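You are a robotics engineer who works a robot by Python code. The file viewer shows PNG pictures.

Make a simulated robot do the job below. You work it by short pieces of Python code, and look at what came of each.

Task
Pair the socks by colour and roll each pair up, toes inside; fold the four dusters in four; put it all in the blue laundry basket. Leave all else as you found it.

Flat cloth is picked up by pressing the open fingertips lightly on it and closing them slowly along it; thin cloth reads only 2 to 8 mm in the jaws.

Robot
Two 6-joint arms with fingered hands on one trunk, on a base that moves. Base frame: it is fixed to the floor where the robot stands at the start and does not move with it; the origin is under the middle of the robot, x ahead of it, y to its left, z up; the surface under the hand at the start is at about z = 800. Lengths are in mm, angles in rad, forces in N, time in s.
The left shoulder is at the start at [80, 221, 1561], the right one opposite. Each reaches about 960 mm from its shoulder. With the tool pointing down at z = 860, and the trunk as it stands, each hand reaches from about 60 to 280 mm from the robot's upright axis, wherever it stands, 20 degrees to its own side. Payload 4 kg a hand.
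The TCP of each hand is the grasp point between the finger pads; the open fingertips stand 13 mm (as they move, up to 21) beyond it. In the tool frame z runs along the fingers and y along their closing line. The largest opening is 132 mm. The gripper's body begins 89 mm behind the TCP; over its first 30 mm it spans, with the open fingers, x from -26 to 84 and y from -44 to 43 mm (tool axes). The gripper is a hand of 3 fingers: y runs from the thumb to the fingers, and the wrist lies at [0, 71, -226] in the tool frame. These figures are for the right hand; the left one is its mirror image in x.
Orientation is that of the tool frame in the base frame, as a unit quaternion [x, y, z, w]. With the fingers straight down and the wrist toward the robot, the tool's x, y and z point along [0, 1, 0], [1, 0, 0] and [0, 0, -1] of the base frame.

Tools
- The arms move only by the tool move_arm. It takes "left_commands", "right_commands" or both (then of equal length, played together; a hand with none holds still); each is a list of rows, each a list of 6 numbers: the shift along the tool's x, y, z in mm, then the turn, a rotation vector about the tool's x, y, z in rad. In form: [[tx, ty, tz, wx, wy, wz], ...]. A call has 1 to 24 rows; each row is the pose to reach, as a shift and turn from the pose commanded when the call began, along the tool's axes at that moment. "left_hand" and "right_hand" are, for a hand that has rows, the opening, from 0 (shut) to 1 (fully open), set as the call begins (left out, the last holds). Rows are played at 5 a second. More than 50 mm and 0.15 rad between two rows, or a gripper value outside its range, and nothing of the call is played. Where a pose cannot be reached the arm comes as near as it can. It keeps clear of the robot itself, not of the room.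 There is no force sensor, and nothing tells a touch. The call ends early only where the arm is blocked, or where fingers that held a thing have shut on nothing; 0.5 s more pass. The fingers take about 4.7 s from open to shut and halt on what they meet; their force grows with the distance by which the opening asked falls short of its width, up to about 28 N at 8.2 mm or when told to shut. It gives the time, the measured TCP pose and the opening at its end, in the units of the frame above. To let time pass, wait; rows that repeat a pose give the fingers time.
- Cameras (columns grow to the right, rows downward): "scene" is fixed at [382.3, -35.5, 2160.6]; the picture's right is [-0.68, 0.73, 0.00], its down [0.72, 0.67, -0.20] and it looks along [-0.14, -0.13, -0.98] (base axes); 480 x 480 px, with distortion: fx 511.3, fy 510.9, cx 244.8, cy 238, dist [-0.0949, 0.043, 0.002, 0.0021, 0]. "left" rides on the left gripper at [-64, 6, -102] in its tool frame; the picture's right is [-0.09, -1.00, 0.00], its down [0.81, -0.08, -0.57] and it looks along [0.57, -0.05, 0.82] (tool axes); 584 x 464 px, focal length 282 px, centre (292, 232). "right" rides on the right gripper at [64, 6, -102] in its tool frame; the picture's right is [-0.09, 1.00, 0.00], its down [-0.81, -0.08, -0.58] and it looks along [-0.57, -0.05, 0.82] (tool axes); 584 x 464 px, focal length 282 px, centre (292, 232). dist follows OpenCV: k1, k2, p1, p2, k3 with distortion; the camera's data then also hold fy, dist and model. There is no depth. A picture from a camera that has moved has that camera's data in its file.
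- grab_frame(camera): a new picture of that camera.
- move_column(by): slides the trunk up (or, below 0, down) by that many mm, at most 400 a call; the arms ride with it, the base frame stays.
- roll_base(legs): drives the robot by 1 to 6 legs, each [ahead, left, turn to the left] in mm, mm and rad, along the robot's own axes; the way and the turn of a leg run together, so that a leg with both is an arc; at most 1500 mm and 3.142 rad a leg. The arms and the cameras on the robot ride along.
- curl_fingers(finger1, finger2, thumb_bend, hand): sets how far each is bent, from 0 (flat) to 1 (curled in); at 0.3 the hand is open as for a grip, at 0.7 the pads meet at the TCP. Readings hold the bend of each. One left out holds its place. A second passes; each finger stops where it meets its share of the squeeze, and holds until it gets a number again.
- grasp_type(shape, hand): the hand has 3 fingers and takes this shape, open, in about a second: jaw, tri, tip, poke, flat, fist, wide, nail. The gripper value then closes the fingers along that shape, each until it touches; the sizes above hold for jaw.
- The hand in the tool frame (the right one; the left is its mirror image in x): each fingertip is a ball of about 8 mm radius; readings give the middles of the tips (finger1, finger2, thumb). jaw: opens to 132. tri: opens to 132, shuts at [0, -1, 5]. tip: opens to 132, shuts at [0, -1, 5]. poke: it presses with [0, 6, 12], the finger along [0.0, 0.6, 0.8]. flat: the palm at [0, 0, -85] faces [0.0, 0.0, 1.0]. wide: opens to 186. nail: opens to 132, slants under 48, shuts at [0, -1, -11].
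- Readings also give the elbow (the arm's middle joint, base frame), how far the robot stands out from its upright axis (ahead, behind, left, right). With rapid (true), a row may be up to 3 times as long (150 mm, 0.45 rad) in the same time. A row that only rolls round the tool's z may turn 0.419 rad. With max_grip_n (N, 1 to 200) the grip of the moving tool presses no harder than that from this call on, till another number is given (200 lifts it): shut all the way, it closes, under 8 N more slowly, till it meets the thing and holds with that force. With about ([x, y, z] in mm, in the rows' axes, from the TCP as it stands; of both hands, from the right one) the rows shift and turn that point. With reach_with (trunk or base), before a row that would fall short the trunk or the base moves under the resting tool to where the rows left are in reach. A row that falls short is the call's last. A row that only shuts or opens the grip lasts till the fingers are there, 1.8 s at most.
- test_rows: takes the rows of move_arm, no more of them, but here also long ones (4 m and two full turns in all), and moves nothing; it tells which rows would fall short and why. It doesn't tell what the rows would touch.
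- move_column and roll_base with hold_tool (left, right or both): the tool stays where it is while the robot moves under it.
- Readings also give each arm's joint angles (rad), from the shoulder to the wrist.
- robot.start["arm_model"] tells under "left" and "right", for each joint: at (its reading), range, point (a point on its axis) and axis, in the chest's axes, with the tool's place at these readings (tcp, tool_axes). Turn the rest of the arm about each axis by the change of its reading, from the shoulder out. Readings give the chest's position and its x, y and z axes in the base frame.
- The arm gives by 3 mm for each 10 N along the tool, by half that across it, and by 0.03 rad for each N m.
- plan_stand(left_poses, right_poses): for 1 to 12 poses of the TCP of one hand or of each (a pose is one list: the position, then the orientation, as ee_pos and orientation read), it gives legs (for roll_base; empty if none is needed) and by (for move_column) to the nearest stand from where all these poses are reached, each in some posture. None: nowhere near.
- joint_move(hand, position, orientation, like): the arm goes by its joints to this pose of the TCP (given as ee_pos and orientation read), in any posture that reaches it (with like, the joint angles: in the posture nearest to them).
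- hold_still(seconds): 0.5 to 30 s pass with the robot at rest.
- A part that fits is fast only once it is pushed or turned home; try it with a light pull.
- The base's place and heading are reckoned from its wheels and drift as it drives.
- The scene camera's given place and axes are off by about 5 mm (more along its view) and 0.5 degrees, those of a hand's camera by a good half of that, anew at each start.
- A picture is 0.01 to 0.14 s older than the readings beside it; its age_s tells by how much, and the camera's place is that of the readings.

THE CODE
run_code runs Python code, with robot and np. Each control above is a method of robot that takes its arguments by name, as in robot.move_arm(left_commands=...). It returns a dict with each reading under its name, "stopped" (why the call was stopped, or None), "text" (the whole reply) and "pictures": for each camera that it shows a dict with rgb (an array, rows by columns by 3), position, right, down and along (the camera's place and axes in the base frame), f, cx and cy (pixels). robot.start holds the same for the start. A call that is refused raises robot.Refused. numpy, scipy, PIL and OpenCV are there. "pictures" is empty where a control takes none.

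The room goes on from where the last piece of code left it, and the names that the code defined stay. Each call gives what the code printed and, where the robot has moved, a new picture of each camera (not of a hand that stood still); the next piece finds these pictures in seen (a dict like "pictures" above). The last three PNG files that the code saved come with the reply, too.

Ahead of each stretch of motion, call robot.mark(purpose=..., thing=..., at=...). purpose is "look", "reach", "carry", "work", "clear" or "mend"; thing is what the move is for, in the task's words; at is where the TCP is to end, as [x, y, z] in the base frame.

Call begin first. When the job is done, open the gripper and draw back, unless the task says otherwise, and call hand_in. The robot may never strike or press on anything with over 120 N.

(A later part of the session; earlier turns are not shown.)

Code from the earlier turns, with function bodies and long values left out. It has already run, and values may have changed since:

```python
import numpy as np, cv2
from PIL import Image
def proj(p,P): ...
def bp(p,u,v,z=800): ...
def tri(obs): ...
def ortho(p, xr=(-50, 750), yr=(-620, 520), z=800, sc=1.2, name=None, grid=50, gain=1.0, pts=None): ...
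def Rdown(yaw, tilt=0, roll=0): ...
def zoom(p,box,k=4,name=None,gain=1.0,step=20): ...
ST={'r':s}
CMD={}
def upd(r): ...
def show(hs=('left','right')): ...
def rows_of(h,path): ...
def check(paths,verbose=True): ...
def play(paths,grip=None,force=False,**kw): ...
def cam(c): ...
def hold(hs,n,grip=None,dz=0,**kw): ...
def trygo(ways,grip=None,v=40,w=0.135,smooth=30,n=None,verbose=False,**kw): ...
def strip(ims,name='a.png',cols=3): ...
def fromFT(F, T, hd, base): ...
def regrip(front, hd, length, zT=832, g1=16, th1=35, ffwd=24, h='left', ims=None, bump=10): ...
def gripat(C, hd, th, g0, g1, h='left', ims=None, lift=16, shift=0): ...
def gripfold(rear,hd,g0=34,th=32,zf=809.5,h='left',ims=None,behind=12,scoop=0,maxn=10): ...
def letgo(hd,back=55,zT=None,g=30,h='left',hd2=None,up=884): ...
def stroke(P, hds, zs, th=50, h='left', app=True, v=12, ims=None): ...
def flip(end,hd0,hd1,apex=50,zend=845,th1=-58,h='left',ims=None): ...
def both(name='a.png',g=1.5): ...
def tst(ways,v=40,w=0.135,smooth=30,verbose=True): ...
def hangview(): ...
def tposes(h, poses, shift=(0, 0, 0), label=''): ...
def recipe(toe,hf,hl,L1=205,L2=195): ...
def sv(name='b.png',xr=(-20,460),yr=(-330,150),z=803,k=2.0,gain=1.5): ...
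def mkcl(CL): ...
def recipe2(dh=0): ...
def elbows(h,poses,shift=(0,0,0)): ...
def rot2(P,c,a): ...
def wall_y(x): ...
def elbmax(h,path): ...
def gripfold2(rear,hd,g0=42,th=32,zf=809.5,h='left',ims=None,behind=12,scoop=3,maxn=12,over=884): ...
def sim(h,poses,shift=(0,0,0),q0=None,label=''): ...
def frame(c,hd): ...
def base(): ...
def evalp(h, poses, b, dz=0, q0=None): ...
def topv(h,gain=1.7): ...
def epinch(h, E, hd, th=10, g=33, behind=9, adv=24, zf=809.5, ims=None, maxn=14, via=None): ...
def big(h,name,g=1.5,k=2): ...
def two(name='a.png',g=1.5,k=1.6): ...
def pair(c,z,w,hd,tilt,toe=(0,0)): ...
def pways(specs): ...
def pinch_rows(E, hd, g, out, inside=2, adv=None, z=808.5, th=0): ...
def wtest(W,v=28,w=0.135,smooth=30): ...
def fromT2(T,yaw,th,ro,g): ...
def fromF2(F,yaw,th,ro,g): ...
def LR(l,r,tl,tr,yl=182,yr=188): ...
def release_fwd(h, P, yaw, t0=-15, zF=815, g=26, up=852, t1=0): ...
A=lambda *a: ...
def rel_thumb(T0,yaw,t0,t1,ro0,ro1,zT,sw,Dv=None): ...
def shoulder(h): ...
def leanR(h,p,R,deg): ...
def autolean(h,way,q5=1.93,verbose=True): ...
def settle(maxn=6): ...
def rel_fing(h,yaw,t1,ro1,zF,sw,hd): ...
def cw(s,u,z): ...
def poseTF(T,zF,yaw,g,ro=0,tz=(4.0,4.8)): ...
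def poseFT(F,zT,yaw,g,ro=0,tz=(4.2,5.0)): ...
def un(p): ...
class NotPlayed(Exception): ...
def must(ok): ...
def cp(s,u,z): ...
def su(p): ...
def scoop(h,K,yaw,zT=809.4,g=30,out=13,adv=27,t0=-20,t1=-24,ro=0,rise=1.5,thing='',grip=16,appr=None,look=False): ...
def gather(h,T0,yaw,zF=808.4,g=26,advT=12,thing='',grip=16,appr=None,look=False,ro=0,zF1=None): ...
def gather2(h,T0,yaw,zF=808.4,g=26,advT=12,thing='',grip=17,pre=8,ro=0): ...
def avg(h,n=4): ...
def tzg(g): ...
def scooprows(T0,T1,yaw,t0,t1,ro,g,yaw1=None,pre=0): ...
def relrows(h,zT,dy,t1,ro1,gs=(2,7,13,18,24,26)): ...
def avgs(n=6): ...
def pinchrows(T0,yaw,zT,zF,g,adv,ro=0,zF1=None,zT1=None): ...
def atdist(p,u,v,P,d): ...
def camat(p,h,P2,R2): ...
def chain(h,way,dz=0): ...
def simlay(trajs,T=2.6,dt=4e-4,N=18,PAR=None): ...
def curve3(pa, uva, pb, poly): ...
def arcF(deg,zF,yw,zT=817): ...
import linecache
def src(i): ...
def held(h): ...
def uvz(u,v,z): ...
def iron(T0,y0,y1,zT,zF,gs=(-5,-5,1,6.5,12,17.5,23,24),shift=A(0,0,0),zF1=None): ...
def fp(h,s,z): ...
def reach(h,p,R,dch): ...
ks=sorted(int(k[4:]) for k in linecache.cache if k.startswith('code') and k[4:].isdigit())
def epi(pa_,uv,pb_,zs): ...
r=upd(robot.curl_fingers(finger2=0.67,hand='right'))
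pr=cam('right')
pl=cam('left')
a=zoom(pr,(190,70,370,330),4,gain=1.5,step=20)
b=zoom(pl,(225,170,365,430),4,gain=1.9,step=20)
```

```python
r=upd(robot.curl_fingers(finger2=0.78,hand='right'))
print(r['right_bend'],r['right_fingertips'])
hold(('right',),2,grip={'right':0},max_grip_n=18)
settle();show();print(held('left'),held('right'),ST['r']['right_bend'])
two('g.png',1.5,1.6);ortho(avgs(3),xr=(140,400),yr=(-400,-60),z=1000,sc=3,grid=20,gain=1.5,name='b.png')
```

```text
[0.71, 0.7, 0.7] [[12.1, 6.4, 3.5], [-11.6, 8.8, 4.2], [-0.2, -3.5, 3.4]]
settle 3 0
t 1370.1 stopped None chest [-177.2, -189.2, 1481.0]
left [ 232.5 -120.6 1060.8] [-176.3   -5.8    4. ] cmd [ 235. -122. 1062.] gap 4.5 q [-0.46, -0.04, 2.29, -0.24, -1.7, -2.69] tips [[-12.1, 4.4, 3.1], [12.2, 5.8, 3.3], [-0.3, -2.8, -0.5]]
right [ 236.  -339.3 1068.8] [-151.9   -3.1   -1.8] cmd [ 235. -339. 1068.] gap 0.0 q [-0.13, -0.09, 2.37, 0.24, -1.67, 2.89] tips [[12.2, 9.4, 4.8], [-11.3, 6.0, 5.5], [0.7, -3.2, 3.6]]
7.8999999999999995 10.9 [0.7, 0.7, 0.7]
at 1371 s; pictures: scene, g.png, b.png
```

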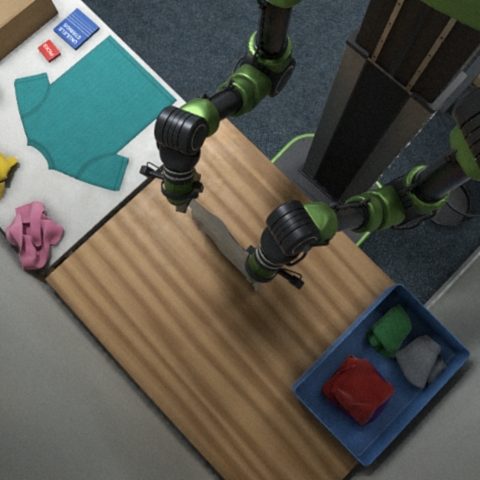

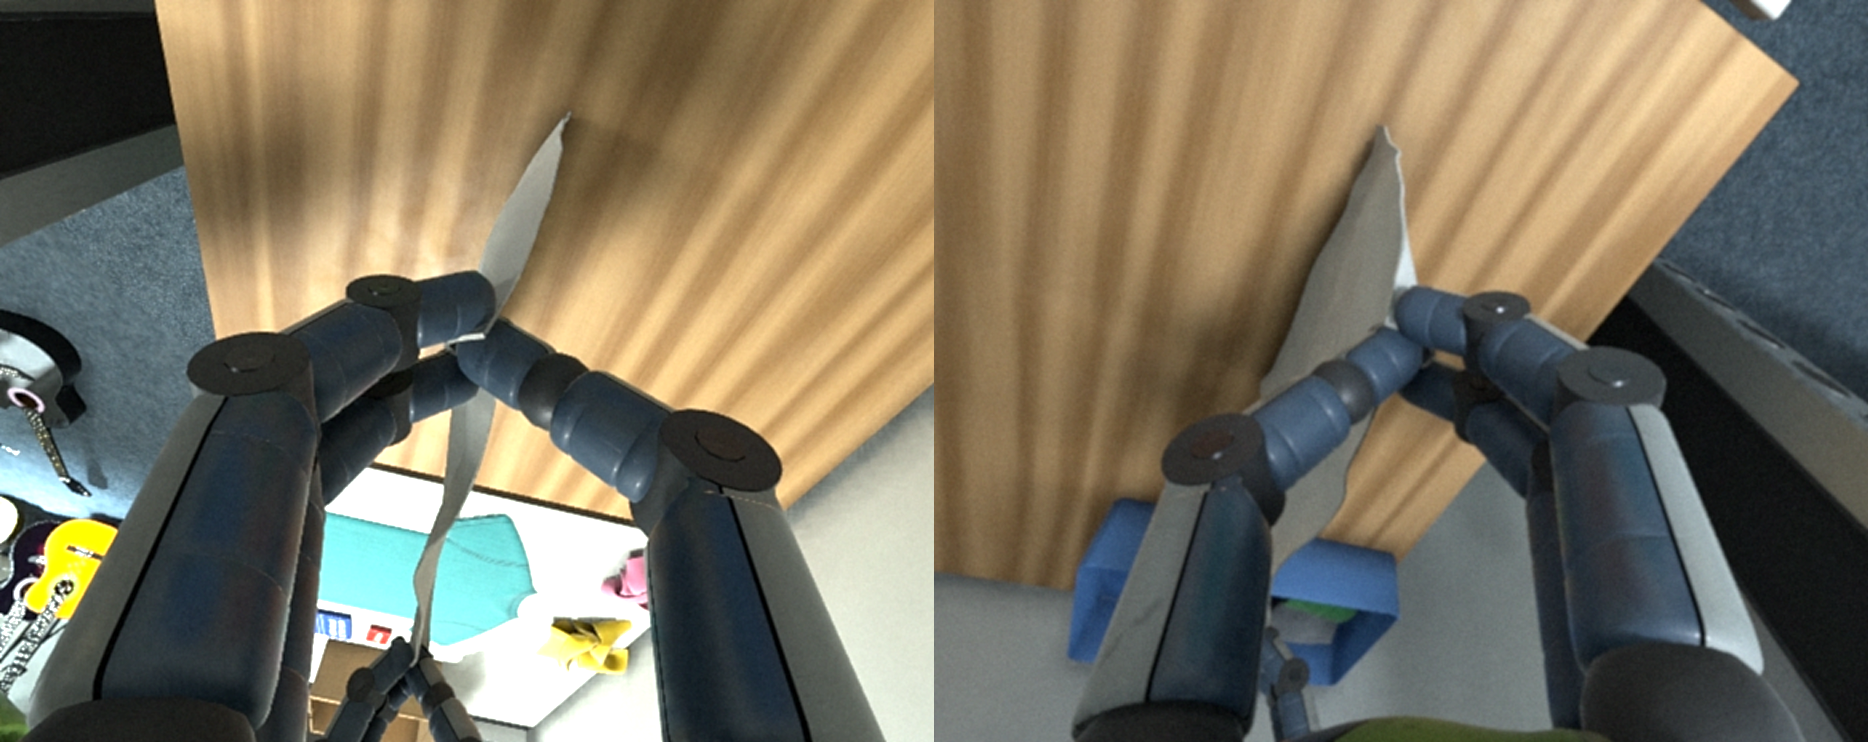

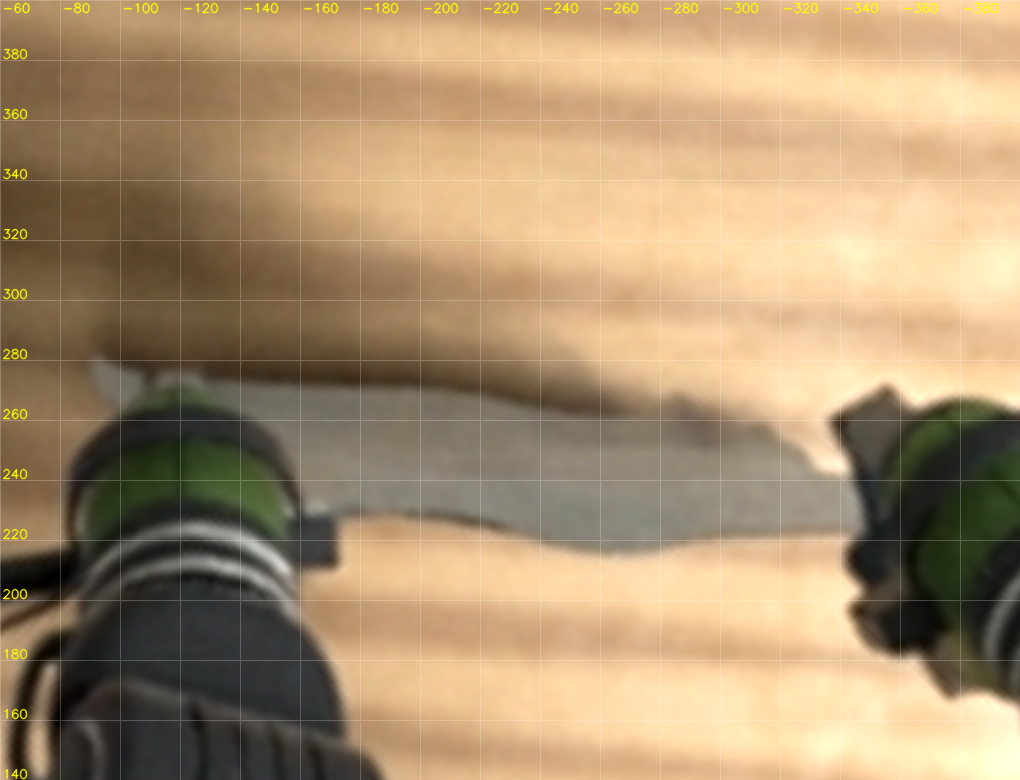

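```python
pr=avg('right',5);pl=avg('left',5);S=avgs(4)
a=zoom(pr,(240,160,340,280),8,gain=1.7,step=20);b=zoom(pl,(230,340,310,440),9.6,gain=1.9,step=20);c=zoom(pl,(260,160,340,260),9.6,gain=1.9,step=20)
strip([a,b,c],'s.png',3)
print('LL',tri([(pl,355,71),(S,*proj(S,A(281,-90,1000)))]))
print('LR',tri([(pr,280,79),(S,*proj(S,A(255,-321,1000)))]))
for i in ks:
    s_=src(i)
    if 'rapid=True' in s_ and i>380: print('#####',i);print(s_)
```

```text
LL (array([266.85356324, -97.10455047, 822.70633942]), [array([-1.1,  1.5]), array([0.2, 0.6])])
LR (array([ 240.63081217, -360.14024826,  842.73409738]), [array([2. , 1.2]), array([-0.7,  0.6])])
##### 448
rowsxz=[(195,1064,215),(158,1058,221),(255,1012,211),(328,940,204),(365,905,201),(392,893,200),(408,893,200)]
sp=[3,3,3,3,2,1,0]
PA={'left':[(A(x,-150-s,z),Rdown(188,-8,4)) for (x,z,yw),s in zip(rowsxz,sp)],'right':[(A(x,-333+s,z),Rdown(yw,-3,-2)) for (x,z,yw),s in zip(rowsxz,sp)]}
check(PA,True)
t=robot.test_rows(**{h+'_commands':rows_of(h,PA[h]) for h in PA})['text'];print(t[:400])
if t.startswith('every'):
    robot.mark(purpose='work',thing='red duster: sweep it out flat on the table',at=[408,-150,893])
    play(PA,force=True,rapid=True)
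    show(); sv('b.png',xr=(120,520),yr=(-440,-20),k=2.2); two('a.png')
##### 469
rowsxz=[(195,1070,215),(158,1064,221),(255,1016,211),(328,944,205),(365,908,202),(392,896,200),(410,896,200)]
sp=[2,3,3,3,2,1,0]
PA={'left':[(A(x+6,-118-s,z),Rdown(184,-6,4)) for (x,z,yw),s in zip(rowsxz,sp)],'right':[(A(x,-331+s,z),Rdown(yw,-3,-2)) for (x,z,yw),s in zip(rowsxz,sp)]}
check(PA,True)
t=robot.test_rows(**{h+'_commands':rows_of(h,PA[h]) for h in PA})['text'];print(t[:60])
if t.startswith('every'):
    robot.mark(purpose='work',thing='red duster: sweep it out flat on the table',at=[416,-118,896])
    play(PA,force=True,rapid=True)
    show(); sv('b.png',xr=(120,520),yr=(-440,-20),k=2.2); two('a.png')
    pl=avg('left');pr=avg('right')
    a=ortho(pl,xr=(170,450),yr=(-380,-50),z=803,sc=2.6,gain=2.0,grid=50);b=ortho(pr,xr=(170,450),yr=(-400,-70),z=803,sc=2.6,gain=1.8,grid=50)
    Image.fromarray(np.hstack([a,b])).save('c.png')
at 1371 s; pictures: none, as the robot has not moved
```

View /workdir/runs/start0/s.png

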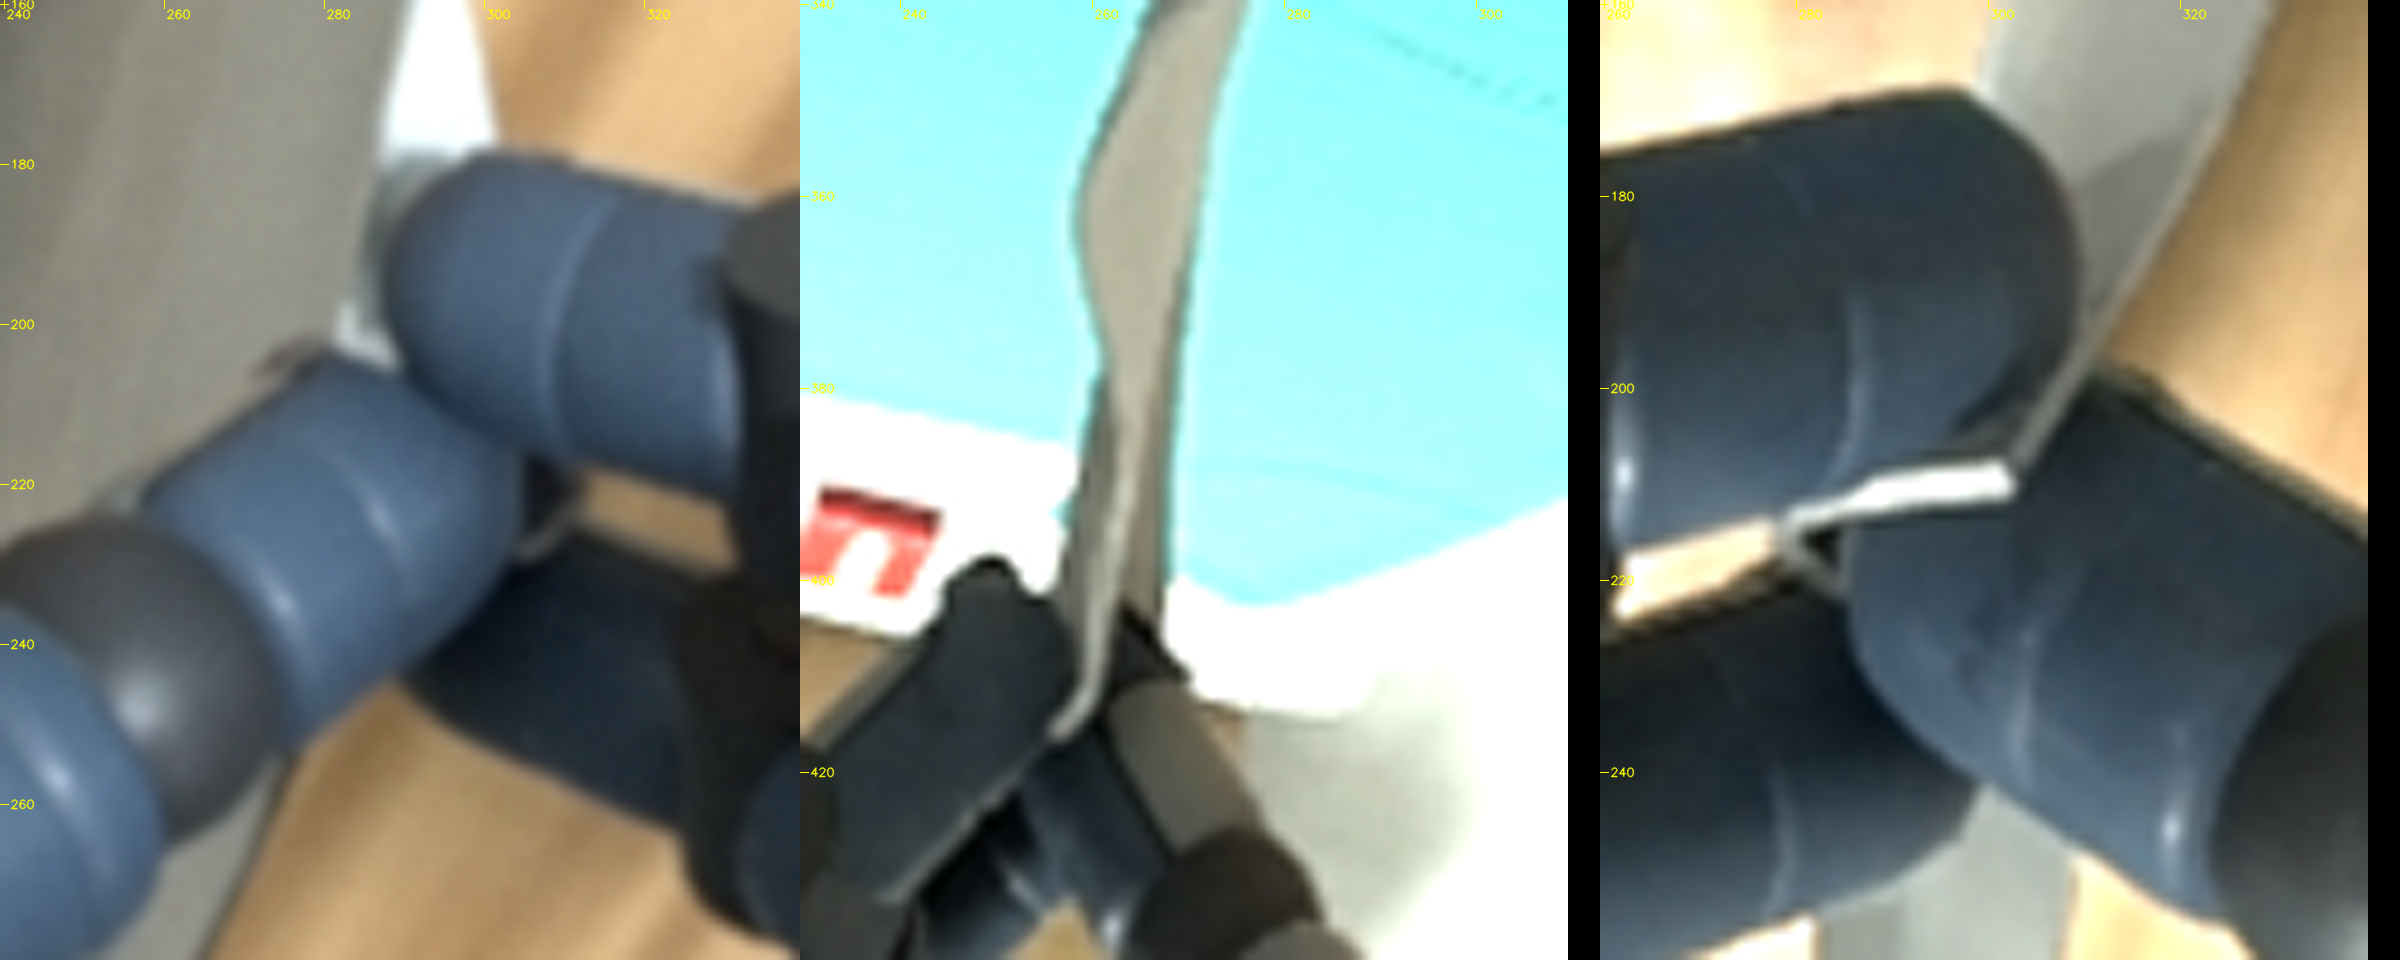

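```python
rowsxz=[(195,1073,215),(158,1067,221),(255,1019,211),(328,947,205),(365,910,202),(392,897,200),(410,897,200)]
sp=[1.5,2,2,2,1.5,1,0]
sh=[3,6,8,8,8,8,8]
PA={'left':[(A(x-2,-122+d-s,z-4),Rdown(184,-6,4)) for (x,z,yw),s,d in zip(rowsxz,sp,sh)],'right':[(A(x,-339+d+s,z+1),Rdown(yw,-3,-2)) for (x,z,yw),s,d in zip(rowsxz,sp,sh)]}
check(PA,True)
t=robot.test_rows(**{h+'_commands':rows_of(h,PA[h]) for h in PA})['text'];print(t[:60])
if t.startswith('every'):
    robot.mark(purpose='work',thing='white duster: sweep it out flat on the table',at=[408,-114,893])
    play(PA,force=True,rapid=True)
    show();print(held('left'),held('right')); sv('b.png',xr=(120,520),yr=(-440,-20),k=2.2,gain=1.3); two('a.png')
    pl=avg('left');pr=avg('right')
    a=ortho(pl,xr=(170,450),yr=(-380,-50),z=803,sc=2.6,gain=1.4,grid=50);b=ortho(pr,xr=(170,450),yr=(-400,-70),z=803,sc=2.6,gain=1.4,grid=50)
    Image.fromarray(np.hstack([a,b])).save('c.png')
```

```text
left n 7 err 0.2@3 margin 0.10 dq 0.35 step 108 0.000 zmin 893 wrist xmax 360 ymax -102 zmin 1124 qend [-0.28, 0.27, 1.4, -0.16, -1.09, -2.73]
right n 7 err 0.1@3 margin 0.04 dq 0.35 step 108 0.175 zmin 898 wrist xmax 357 ymax -357 zmin 1127 qend [-0.11, 0.22, 1.47, 0.2, -1.07, 2.88]
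every row is in reach
left fingertips at the last pose, as n
t 1373.6 stopped None chest [-175.8, -189.1, 1481.0]
left [ 407.8 -113.5  893. ] [-176.3   -5.8    4. ] cmd [ 408. -114.  893.] gap 4.5 q [-0.28, 0.25, 1.43, -0.16, -1.09, -2.74] tips [[-12.1, 4.4, 3.1], [12.2, 5.8, 3.3], [-0.3, -2.8, -0.5]]
right [ 411.6 -330.6  898.8] [-160.1   -3.    -2.3] cmd [ 410. -331.  898.] gap 0.0 q [-0.12, 0.21, 1.49, 0.19, -1.08, 2.88] tips [[11.2, 8.1, 3.8], [-11.3, 5.7, 5.1], [-0.5, -0.3, 3.9]]
7.8999999999999995 7.2
at 1374 s; pictures: scene, right, left, b.png, a.png, c.png
```

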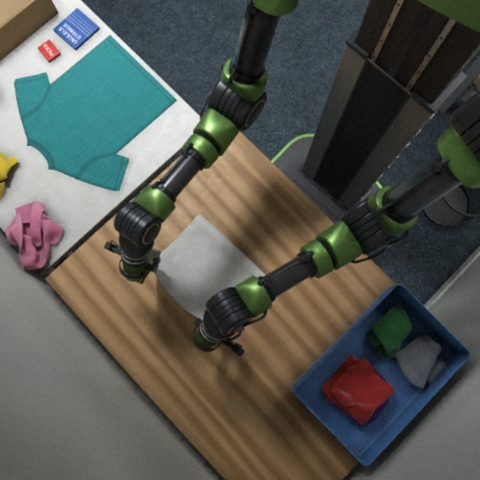

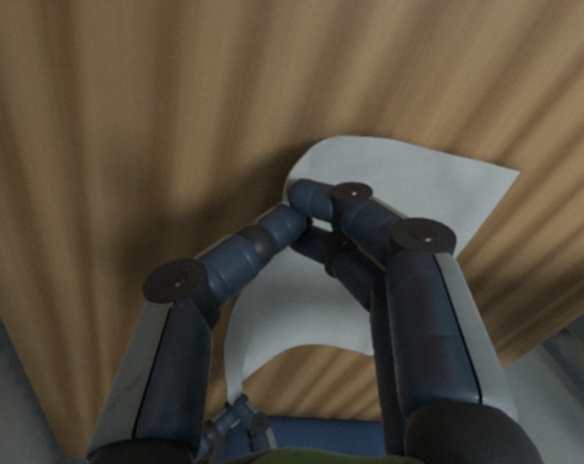

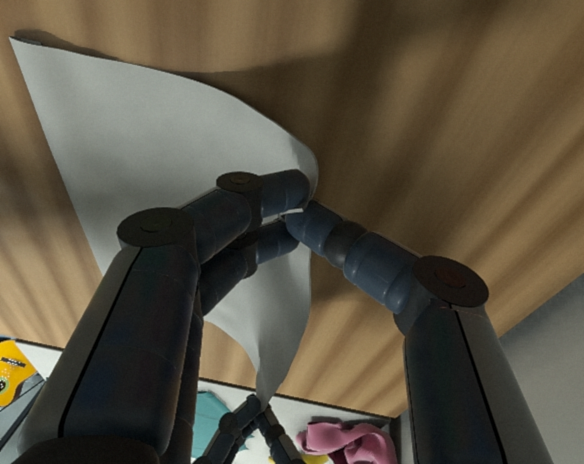

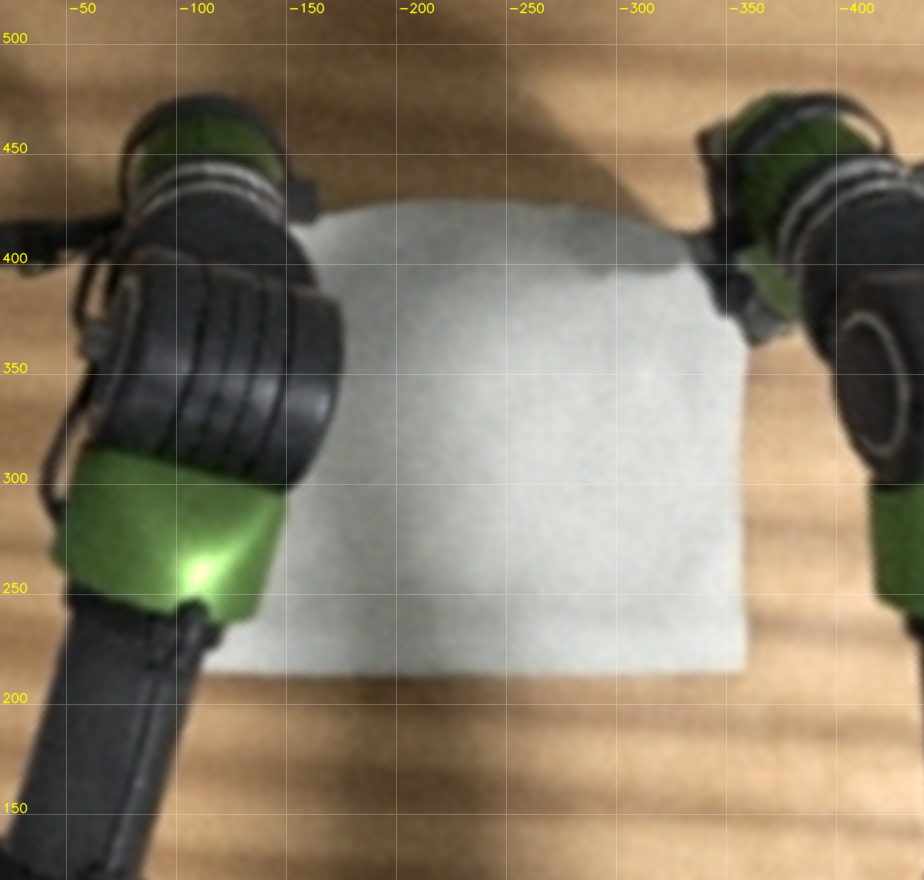

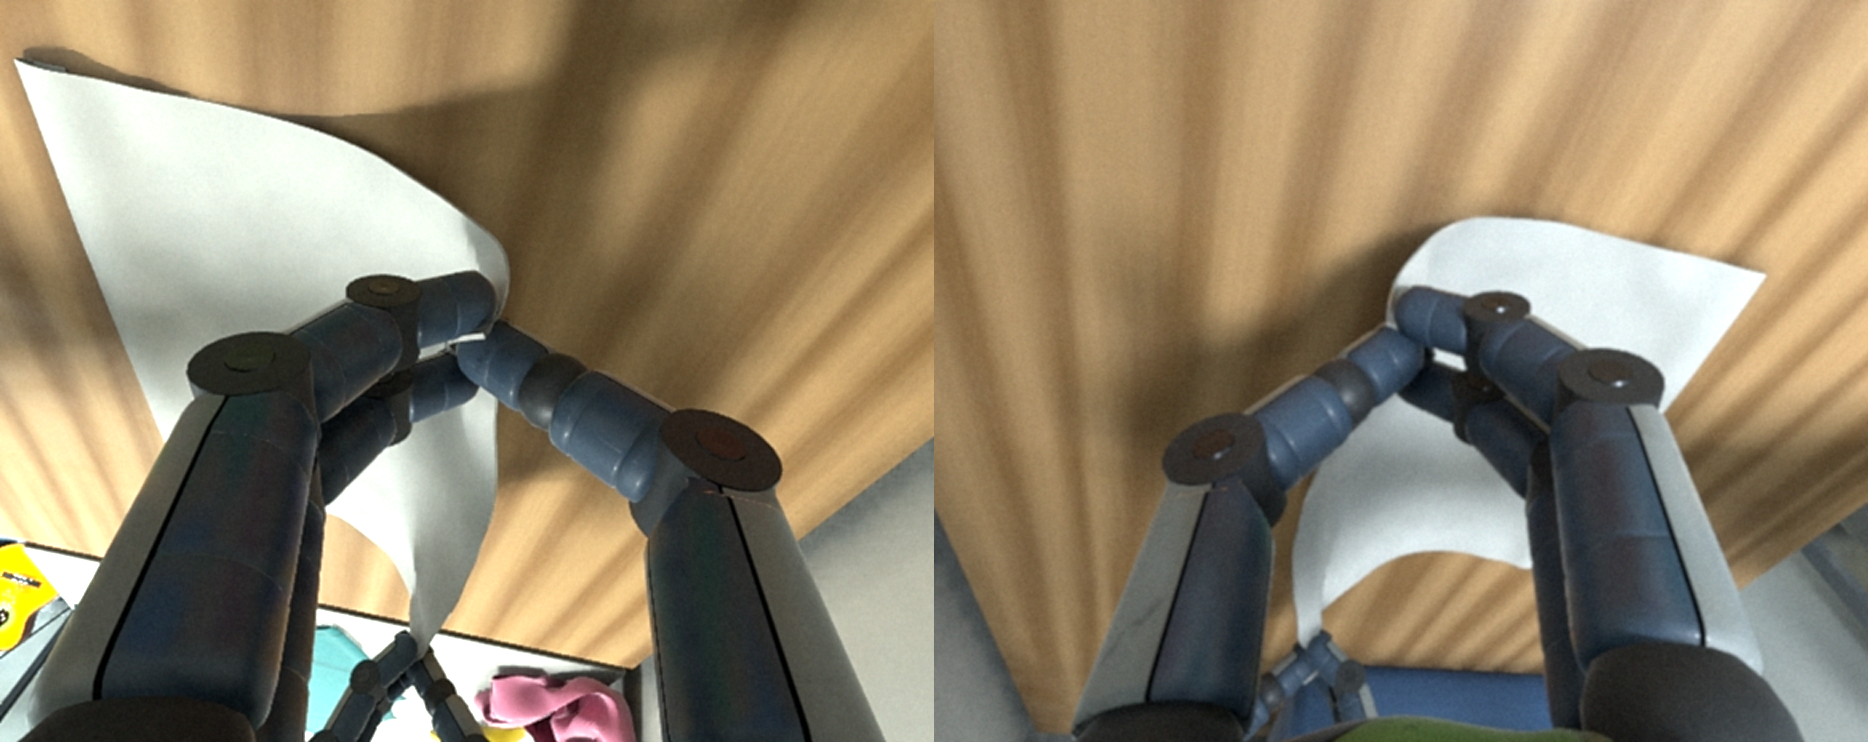

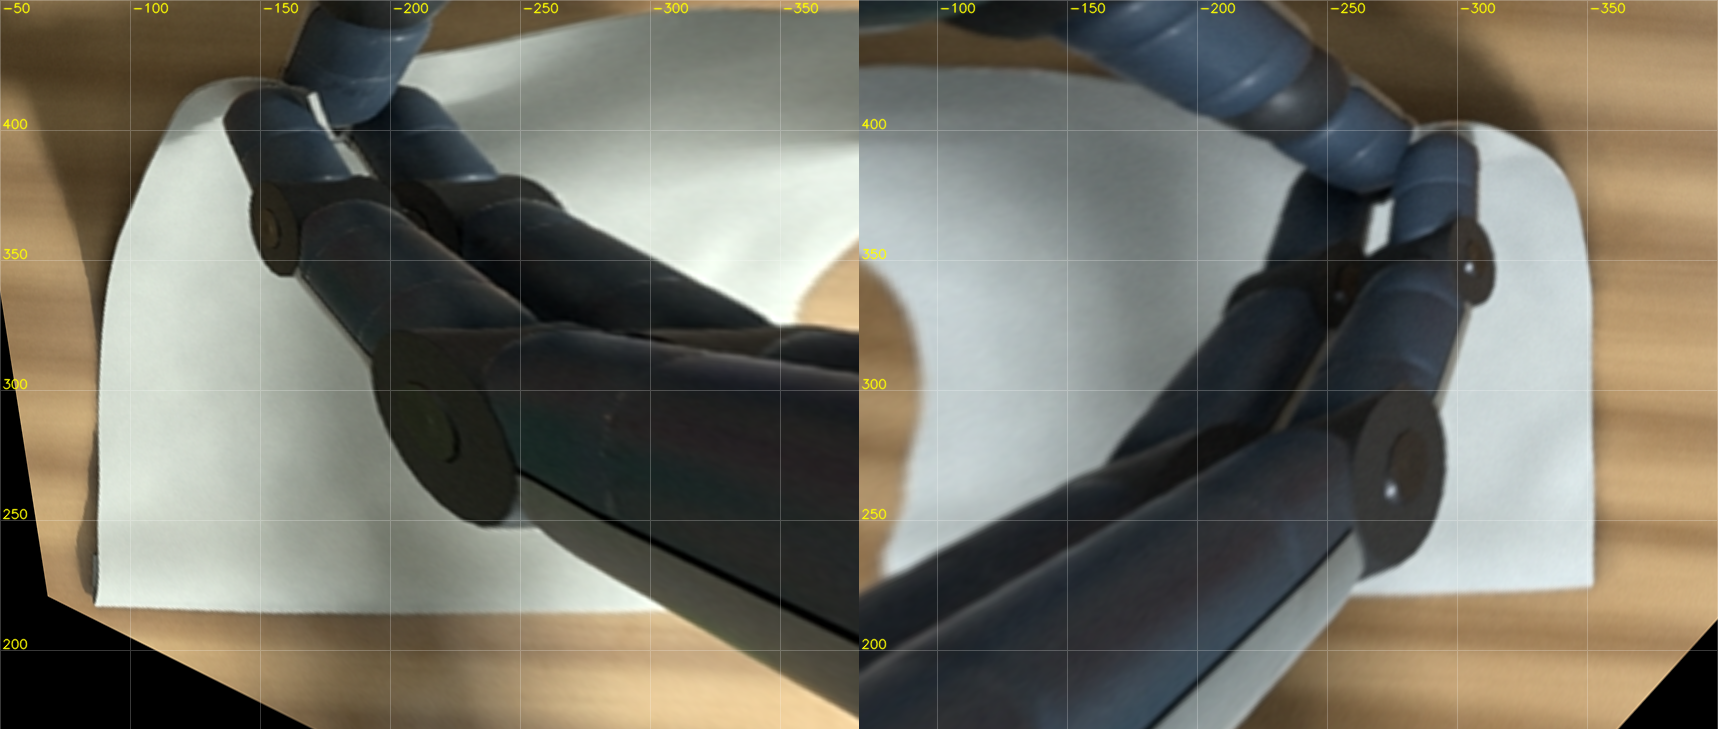

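```python
pl=avg('left',8);pr=avg('right',8);S=avgs(8)
a=zoom(pl,(0,15,110,95),9,gain=2.2,step=20);b=zoom(pr,(440,130,550,210),9,gain=2.2,step=20)
strip([a,b],'s.png',2)
im=ortho(S,xr=(190,330),yr=(-380,-90),z=803,sc=4,grid=20,gain=1.0).astype(float)
Image.fromarray(np.clip((im-70)*2.6,0,255).astype(np.uint8)).save('b.png')
print(tri([(pl,9,37),(pr,372,355)]), bp(pl,9,37,803),bp(pr,521,171,803))
```

```text
(array([229.33872917, -84.29570369, 808.91853315]), [array([9.5, 0.5]), array([2.7, 2.3])]) [217.45816953 -86.45993817 803.        ] [ 224.21478093 -352.66230256  803.        ]
at 1374 s; pictures: s.png, b.png
```

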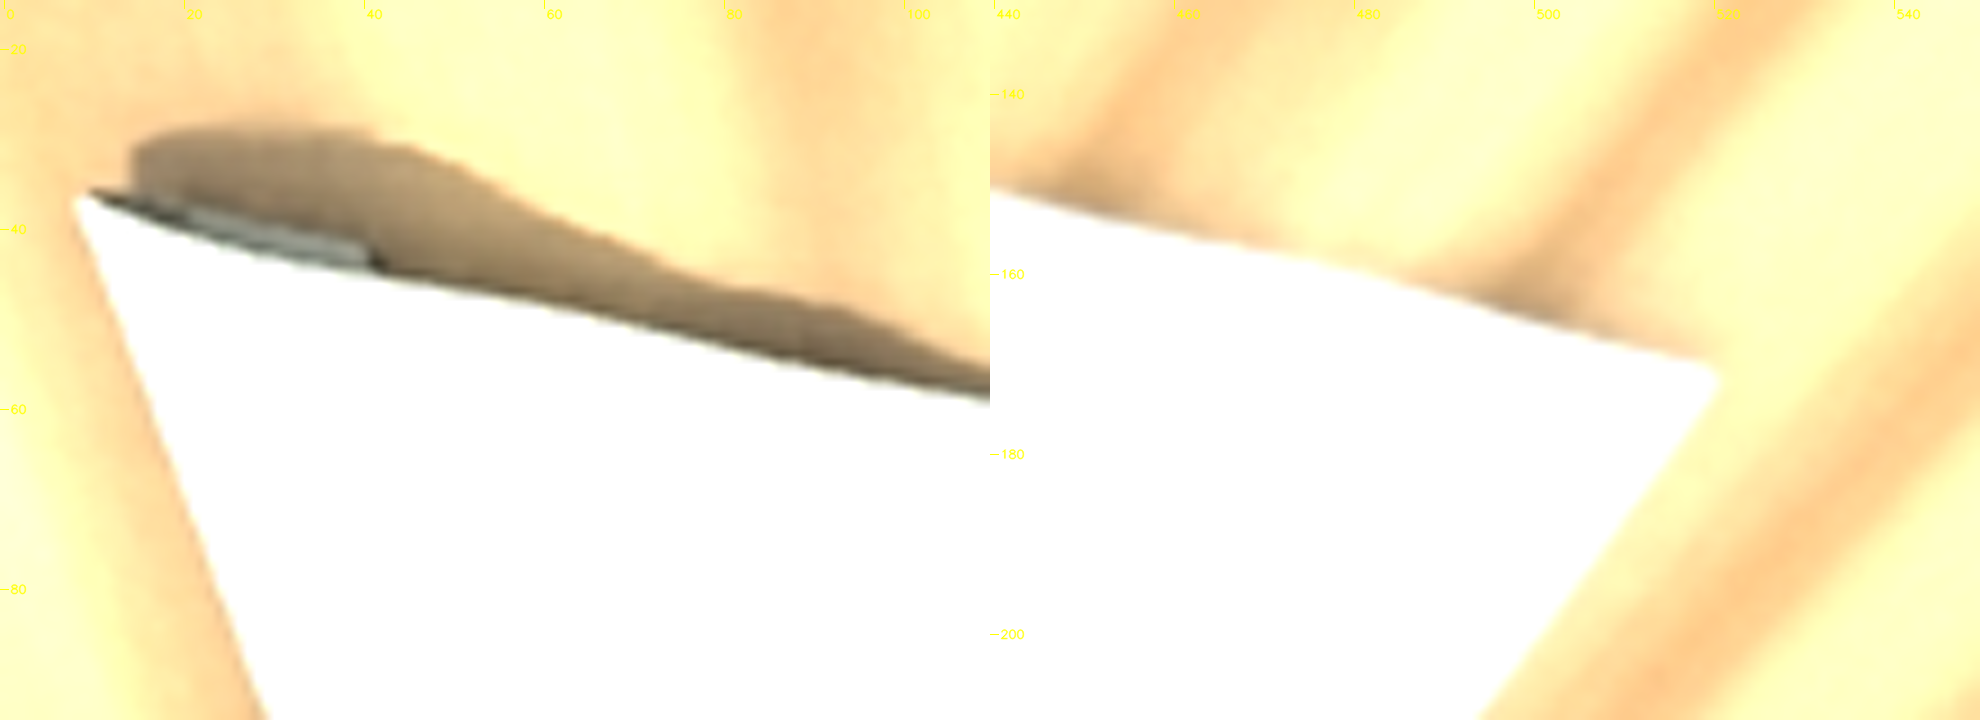

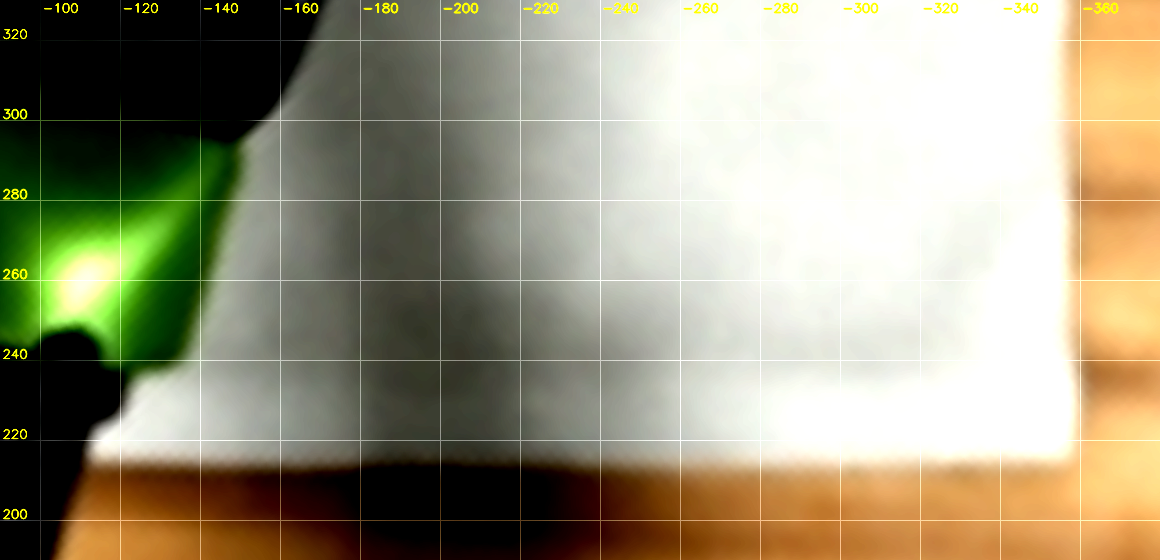

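```python
a=zoom(pr,(250,160,350,270),9,gain=1.8,step=20);b=zoom(pl,(235,370,295,430),16.5,gain=2.2,step=20)
strip([a,b],'s.png',2)
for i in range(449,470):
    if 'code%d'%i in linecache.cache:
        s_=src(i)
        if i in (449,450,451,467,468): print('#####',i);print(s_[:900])
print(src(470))
```

```text
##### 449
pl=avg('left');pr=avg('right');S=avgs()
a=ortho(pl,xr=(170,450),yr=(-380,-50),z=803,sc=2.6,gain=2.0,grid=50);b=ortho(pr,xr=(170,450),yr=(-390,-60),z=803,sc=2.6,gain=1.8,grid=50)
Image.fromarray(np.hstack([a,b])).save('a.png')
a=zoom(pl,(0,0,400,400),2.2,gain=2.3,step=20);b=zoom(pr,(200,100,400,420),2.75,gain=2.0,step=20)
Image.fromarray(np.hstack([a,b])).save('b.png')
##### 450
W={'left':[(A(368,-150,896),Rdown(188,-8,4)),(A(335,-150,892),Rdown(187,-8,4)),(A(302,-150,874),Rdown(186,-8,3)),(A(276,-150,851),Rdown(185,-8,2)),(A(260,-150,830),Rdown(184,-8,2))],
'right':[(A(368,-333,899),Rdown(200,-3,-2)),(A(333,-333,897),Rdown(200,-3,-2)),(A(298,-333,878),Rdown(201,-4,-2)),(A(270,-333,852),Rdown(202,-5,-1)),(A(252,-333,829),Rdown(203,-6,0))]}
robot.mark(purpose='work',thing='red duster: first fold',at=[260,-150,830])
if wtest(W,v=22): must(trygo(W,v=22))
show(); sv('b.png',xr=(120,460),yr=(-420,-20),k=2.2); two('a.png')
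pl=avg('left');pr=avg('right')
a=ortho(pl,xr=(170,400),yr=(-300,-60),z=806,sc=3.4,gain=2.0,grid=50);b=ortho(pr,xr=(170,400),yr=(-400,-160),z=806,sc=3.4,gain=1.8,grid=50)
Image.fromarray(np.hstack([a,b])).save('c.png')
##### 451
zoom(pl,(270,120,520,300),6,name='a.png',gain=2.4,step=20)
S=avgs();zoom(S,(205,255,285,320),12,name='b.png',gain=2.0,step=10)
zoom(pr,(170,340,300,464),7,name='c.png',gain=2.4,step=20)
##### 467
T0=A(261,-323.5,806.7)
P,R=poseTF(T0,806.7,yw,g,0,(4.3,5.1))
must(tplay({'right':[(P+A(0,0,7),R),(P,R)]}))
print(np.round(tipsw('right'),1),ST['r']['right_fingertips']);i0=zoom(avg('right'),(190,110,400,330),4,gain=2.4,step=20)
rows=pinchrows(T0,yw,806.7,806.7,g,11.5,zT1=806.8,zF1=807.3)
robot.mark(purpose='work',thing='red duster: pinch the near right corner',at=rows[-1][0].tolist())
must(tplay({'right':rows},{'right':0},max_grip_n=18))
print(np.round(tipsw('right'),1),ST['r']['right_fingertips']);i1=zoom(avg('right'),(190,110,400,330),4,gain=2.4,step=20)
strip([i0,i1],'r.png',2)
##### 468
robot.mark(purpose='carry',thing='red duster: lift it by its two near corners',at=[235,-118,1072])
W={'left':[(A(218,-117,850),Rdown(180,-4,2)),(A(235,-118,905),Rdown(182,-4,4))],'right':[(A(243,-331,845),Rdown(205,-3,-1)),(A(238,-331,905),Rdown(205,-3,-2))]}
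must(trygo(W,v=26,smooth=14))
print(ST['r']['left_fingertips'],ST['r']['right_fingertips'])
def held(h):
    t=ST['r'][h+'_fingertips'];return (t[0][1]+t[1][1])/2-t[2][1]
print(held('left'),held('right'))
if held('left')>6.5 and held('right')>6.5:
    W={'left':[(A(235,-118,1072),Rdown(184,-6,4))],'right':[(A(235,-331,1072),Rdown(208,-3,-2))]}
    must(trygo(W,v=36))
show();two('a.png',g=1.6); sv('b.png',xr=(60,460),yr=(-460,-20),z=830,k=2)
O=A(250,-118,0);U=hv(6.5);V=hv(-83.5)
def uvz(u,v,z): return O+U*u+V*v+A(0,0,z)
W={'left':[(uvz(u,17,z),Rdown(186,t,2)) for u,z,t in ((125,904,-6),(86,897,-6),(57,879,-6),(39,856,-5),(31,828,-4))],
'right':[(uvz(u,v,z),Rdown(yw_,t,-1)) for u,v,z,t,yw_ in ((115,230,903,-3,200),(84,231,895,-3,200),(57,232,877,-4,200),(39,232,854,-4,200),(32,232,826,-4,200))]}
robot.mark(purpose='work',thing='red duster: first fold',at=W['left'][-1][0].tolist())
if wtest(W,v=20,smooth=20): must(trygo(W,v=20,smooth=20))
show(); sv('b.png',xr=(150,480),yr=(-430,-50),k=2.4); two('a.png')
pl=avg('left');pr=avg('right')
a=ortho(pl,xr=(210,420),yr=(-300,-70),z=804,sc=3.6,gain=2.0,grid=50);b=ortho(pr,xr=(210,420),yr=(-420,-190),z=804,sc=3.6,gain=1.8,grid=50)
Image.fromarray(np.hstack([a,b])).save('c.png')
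at 1374 s; pictures: s.png
```

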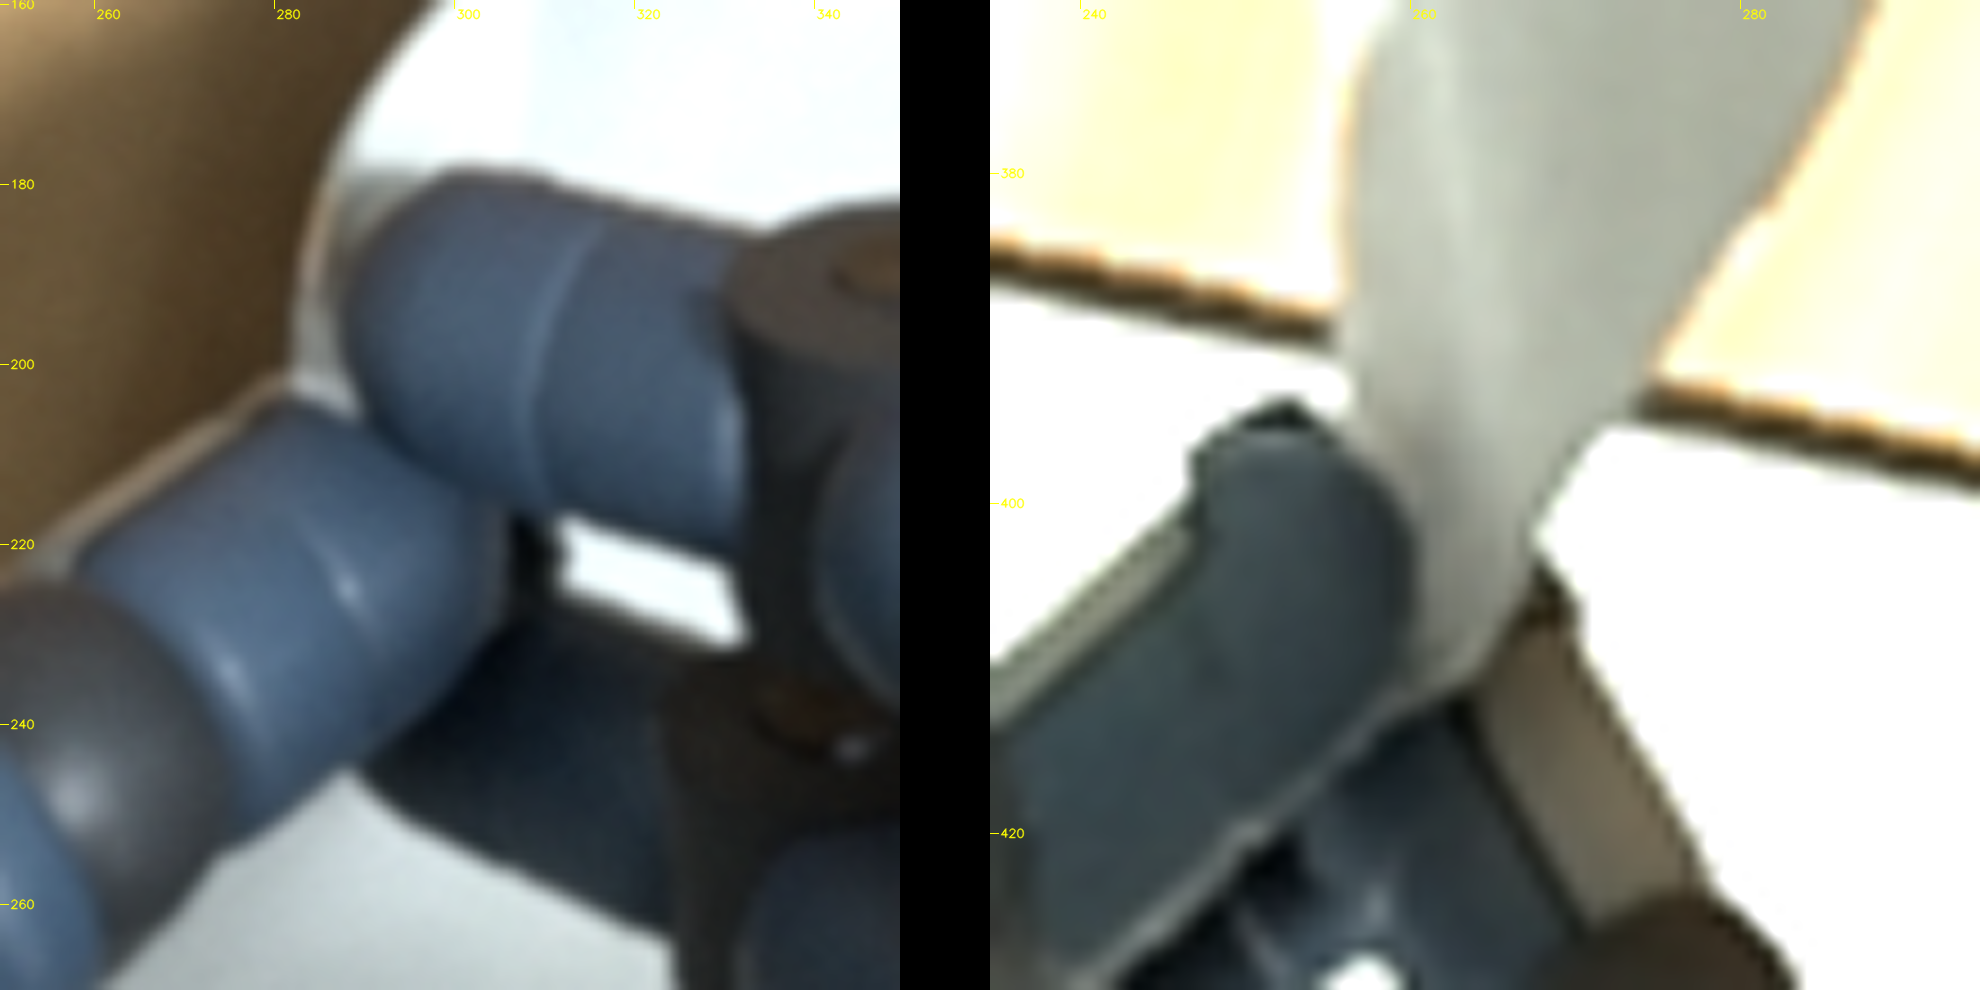

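```python
WL=[(A(372,-112,965),Rdown(184,-6,4)),(A(310,-107,1040),Rdown(184,-6,4)),(A(258,-103,1082),Rdown(184,-6,4)),(A(233,-101,1096),Rdown(184,-6,4))]
WR=[(A(374,-331,970),Rdown(201,-3,-2)),(A(312,-331,1045),Rdown(204,-3,-2)),(A(260,-331,1087),Rdown(208,-3,-2)),(A(235,-331,1101),Rdown(210,-3,-2))]
sv0=dict(CMD)
CMD['left']=WL[-1];CMD['right']=WR[-1]
rowsxz=[(195,1099,216),(158,1093,222),(255,1044,212),(330,969,205),(370,925,202),(400,906,200),(420,902,200)]
sp=[1.5,2,2,2,1.5,1,0]
PA={'left':[(A(x-2,-101-s,z-4),Rdown(184,-6,4)) for (x,z,yw),s in zip(rowsxz,sp)],'right':[(A(x,-331+s,z+1),Rdown(yw,-3,-2)) for (x,z,yw),s in zip(rowsxz,sp)]}
CMD.update(sv0)
print(robot.test_rows(**{h+'_commands':rows_of(h,W_+PA[h]) for h,W_ in (('left',WL),('right',WR))})['text'][:300])
robot.mark(purpose='mend',thing='white duster: let the tucked edge drop out',at=WL[-1][0].tolist())
if wtest({'left':WL,'right':WR},v=30):
    must(trygo({'left':WL,'right':WR},v=30));settle();show();print(held('left'),held('right'))
    two('g.png',1.5,1.6)
```

```text
right hand would fall short: row 6 (row 6: joint 3 at its end (1 is at the shoulder); short by 9.0 mm and 0.017 rad; another posture of the arm reaches the last pose; with reach_with the robot looks for a place from which the rows are in reach)
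left fingertips at the last pose, as now bent (base fra
left n 11 err 0.3@0 margin 0.20 dq 0.11 step 27 0.000 zmin 908 wrist xmax 353 ymax -88 zmin 1139 qend [-0.4, 0.02, 2.36, -0.22, -1.81, -2.75]
right n 11 err 0.2@0 margin 0.08 dq 0.10 step 27 0.031 zmin 913 wrist xmax 350 ymax -359 zmin 1141 qend [-0.15, -0.02, 2.41, 0.26, -1.78, 2.91]
    ['every row is in reach'] (328, array([ -58.,   16., 1107.]))
settle 5 93921
t 1376.3 stopped None chest [-177.3, -189.0, 1481.0]
left [ 231.6 -100.3 1094.8] [-176.3   -5.7    4.1] cmd [ 233. -101. 1096.] gap 4.5 q [-0.4, 0.0, 2.37, -0.21, -1.8, -2.76] tips [[-12.1, 4.4, 3.1], [12.2, 5.8, 3.3], [-0.3, -2.8, -0.5]]
right [ 236.6 -330.2 1101.7] [-149.9   -2.7   -1.9] cmd [ 235. -331. 1101.] gap 0.0 q [-0.16, -0.02, 2.42, 0.26, -1.78, 2.91] tips [[11.2, 8.1, 3.8], [-12.0, 6.5, 5.1], [-0.5, -0.3, 3.9]]
7.8999999999999995 7.6
at 1380 s; pictures: scene, right, left, g.png
```

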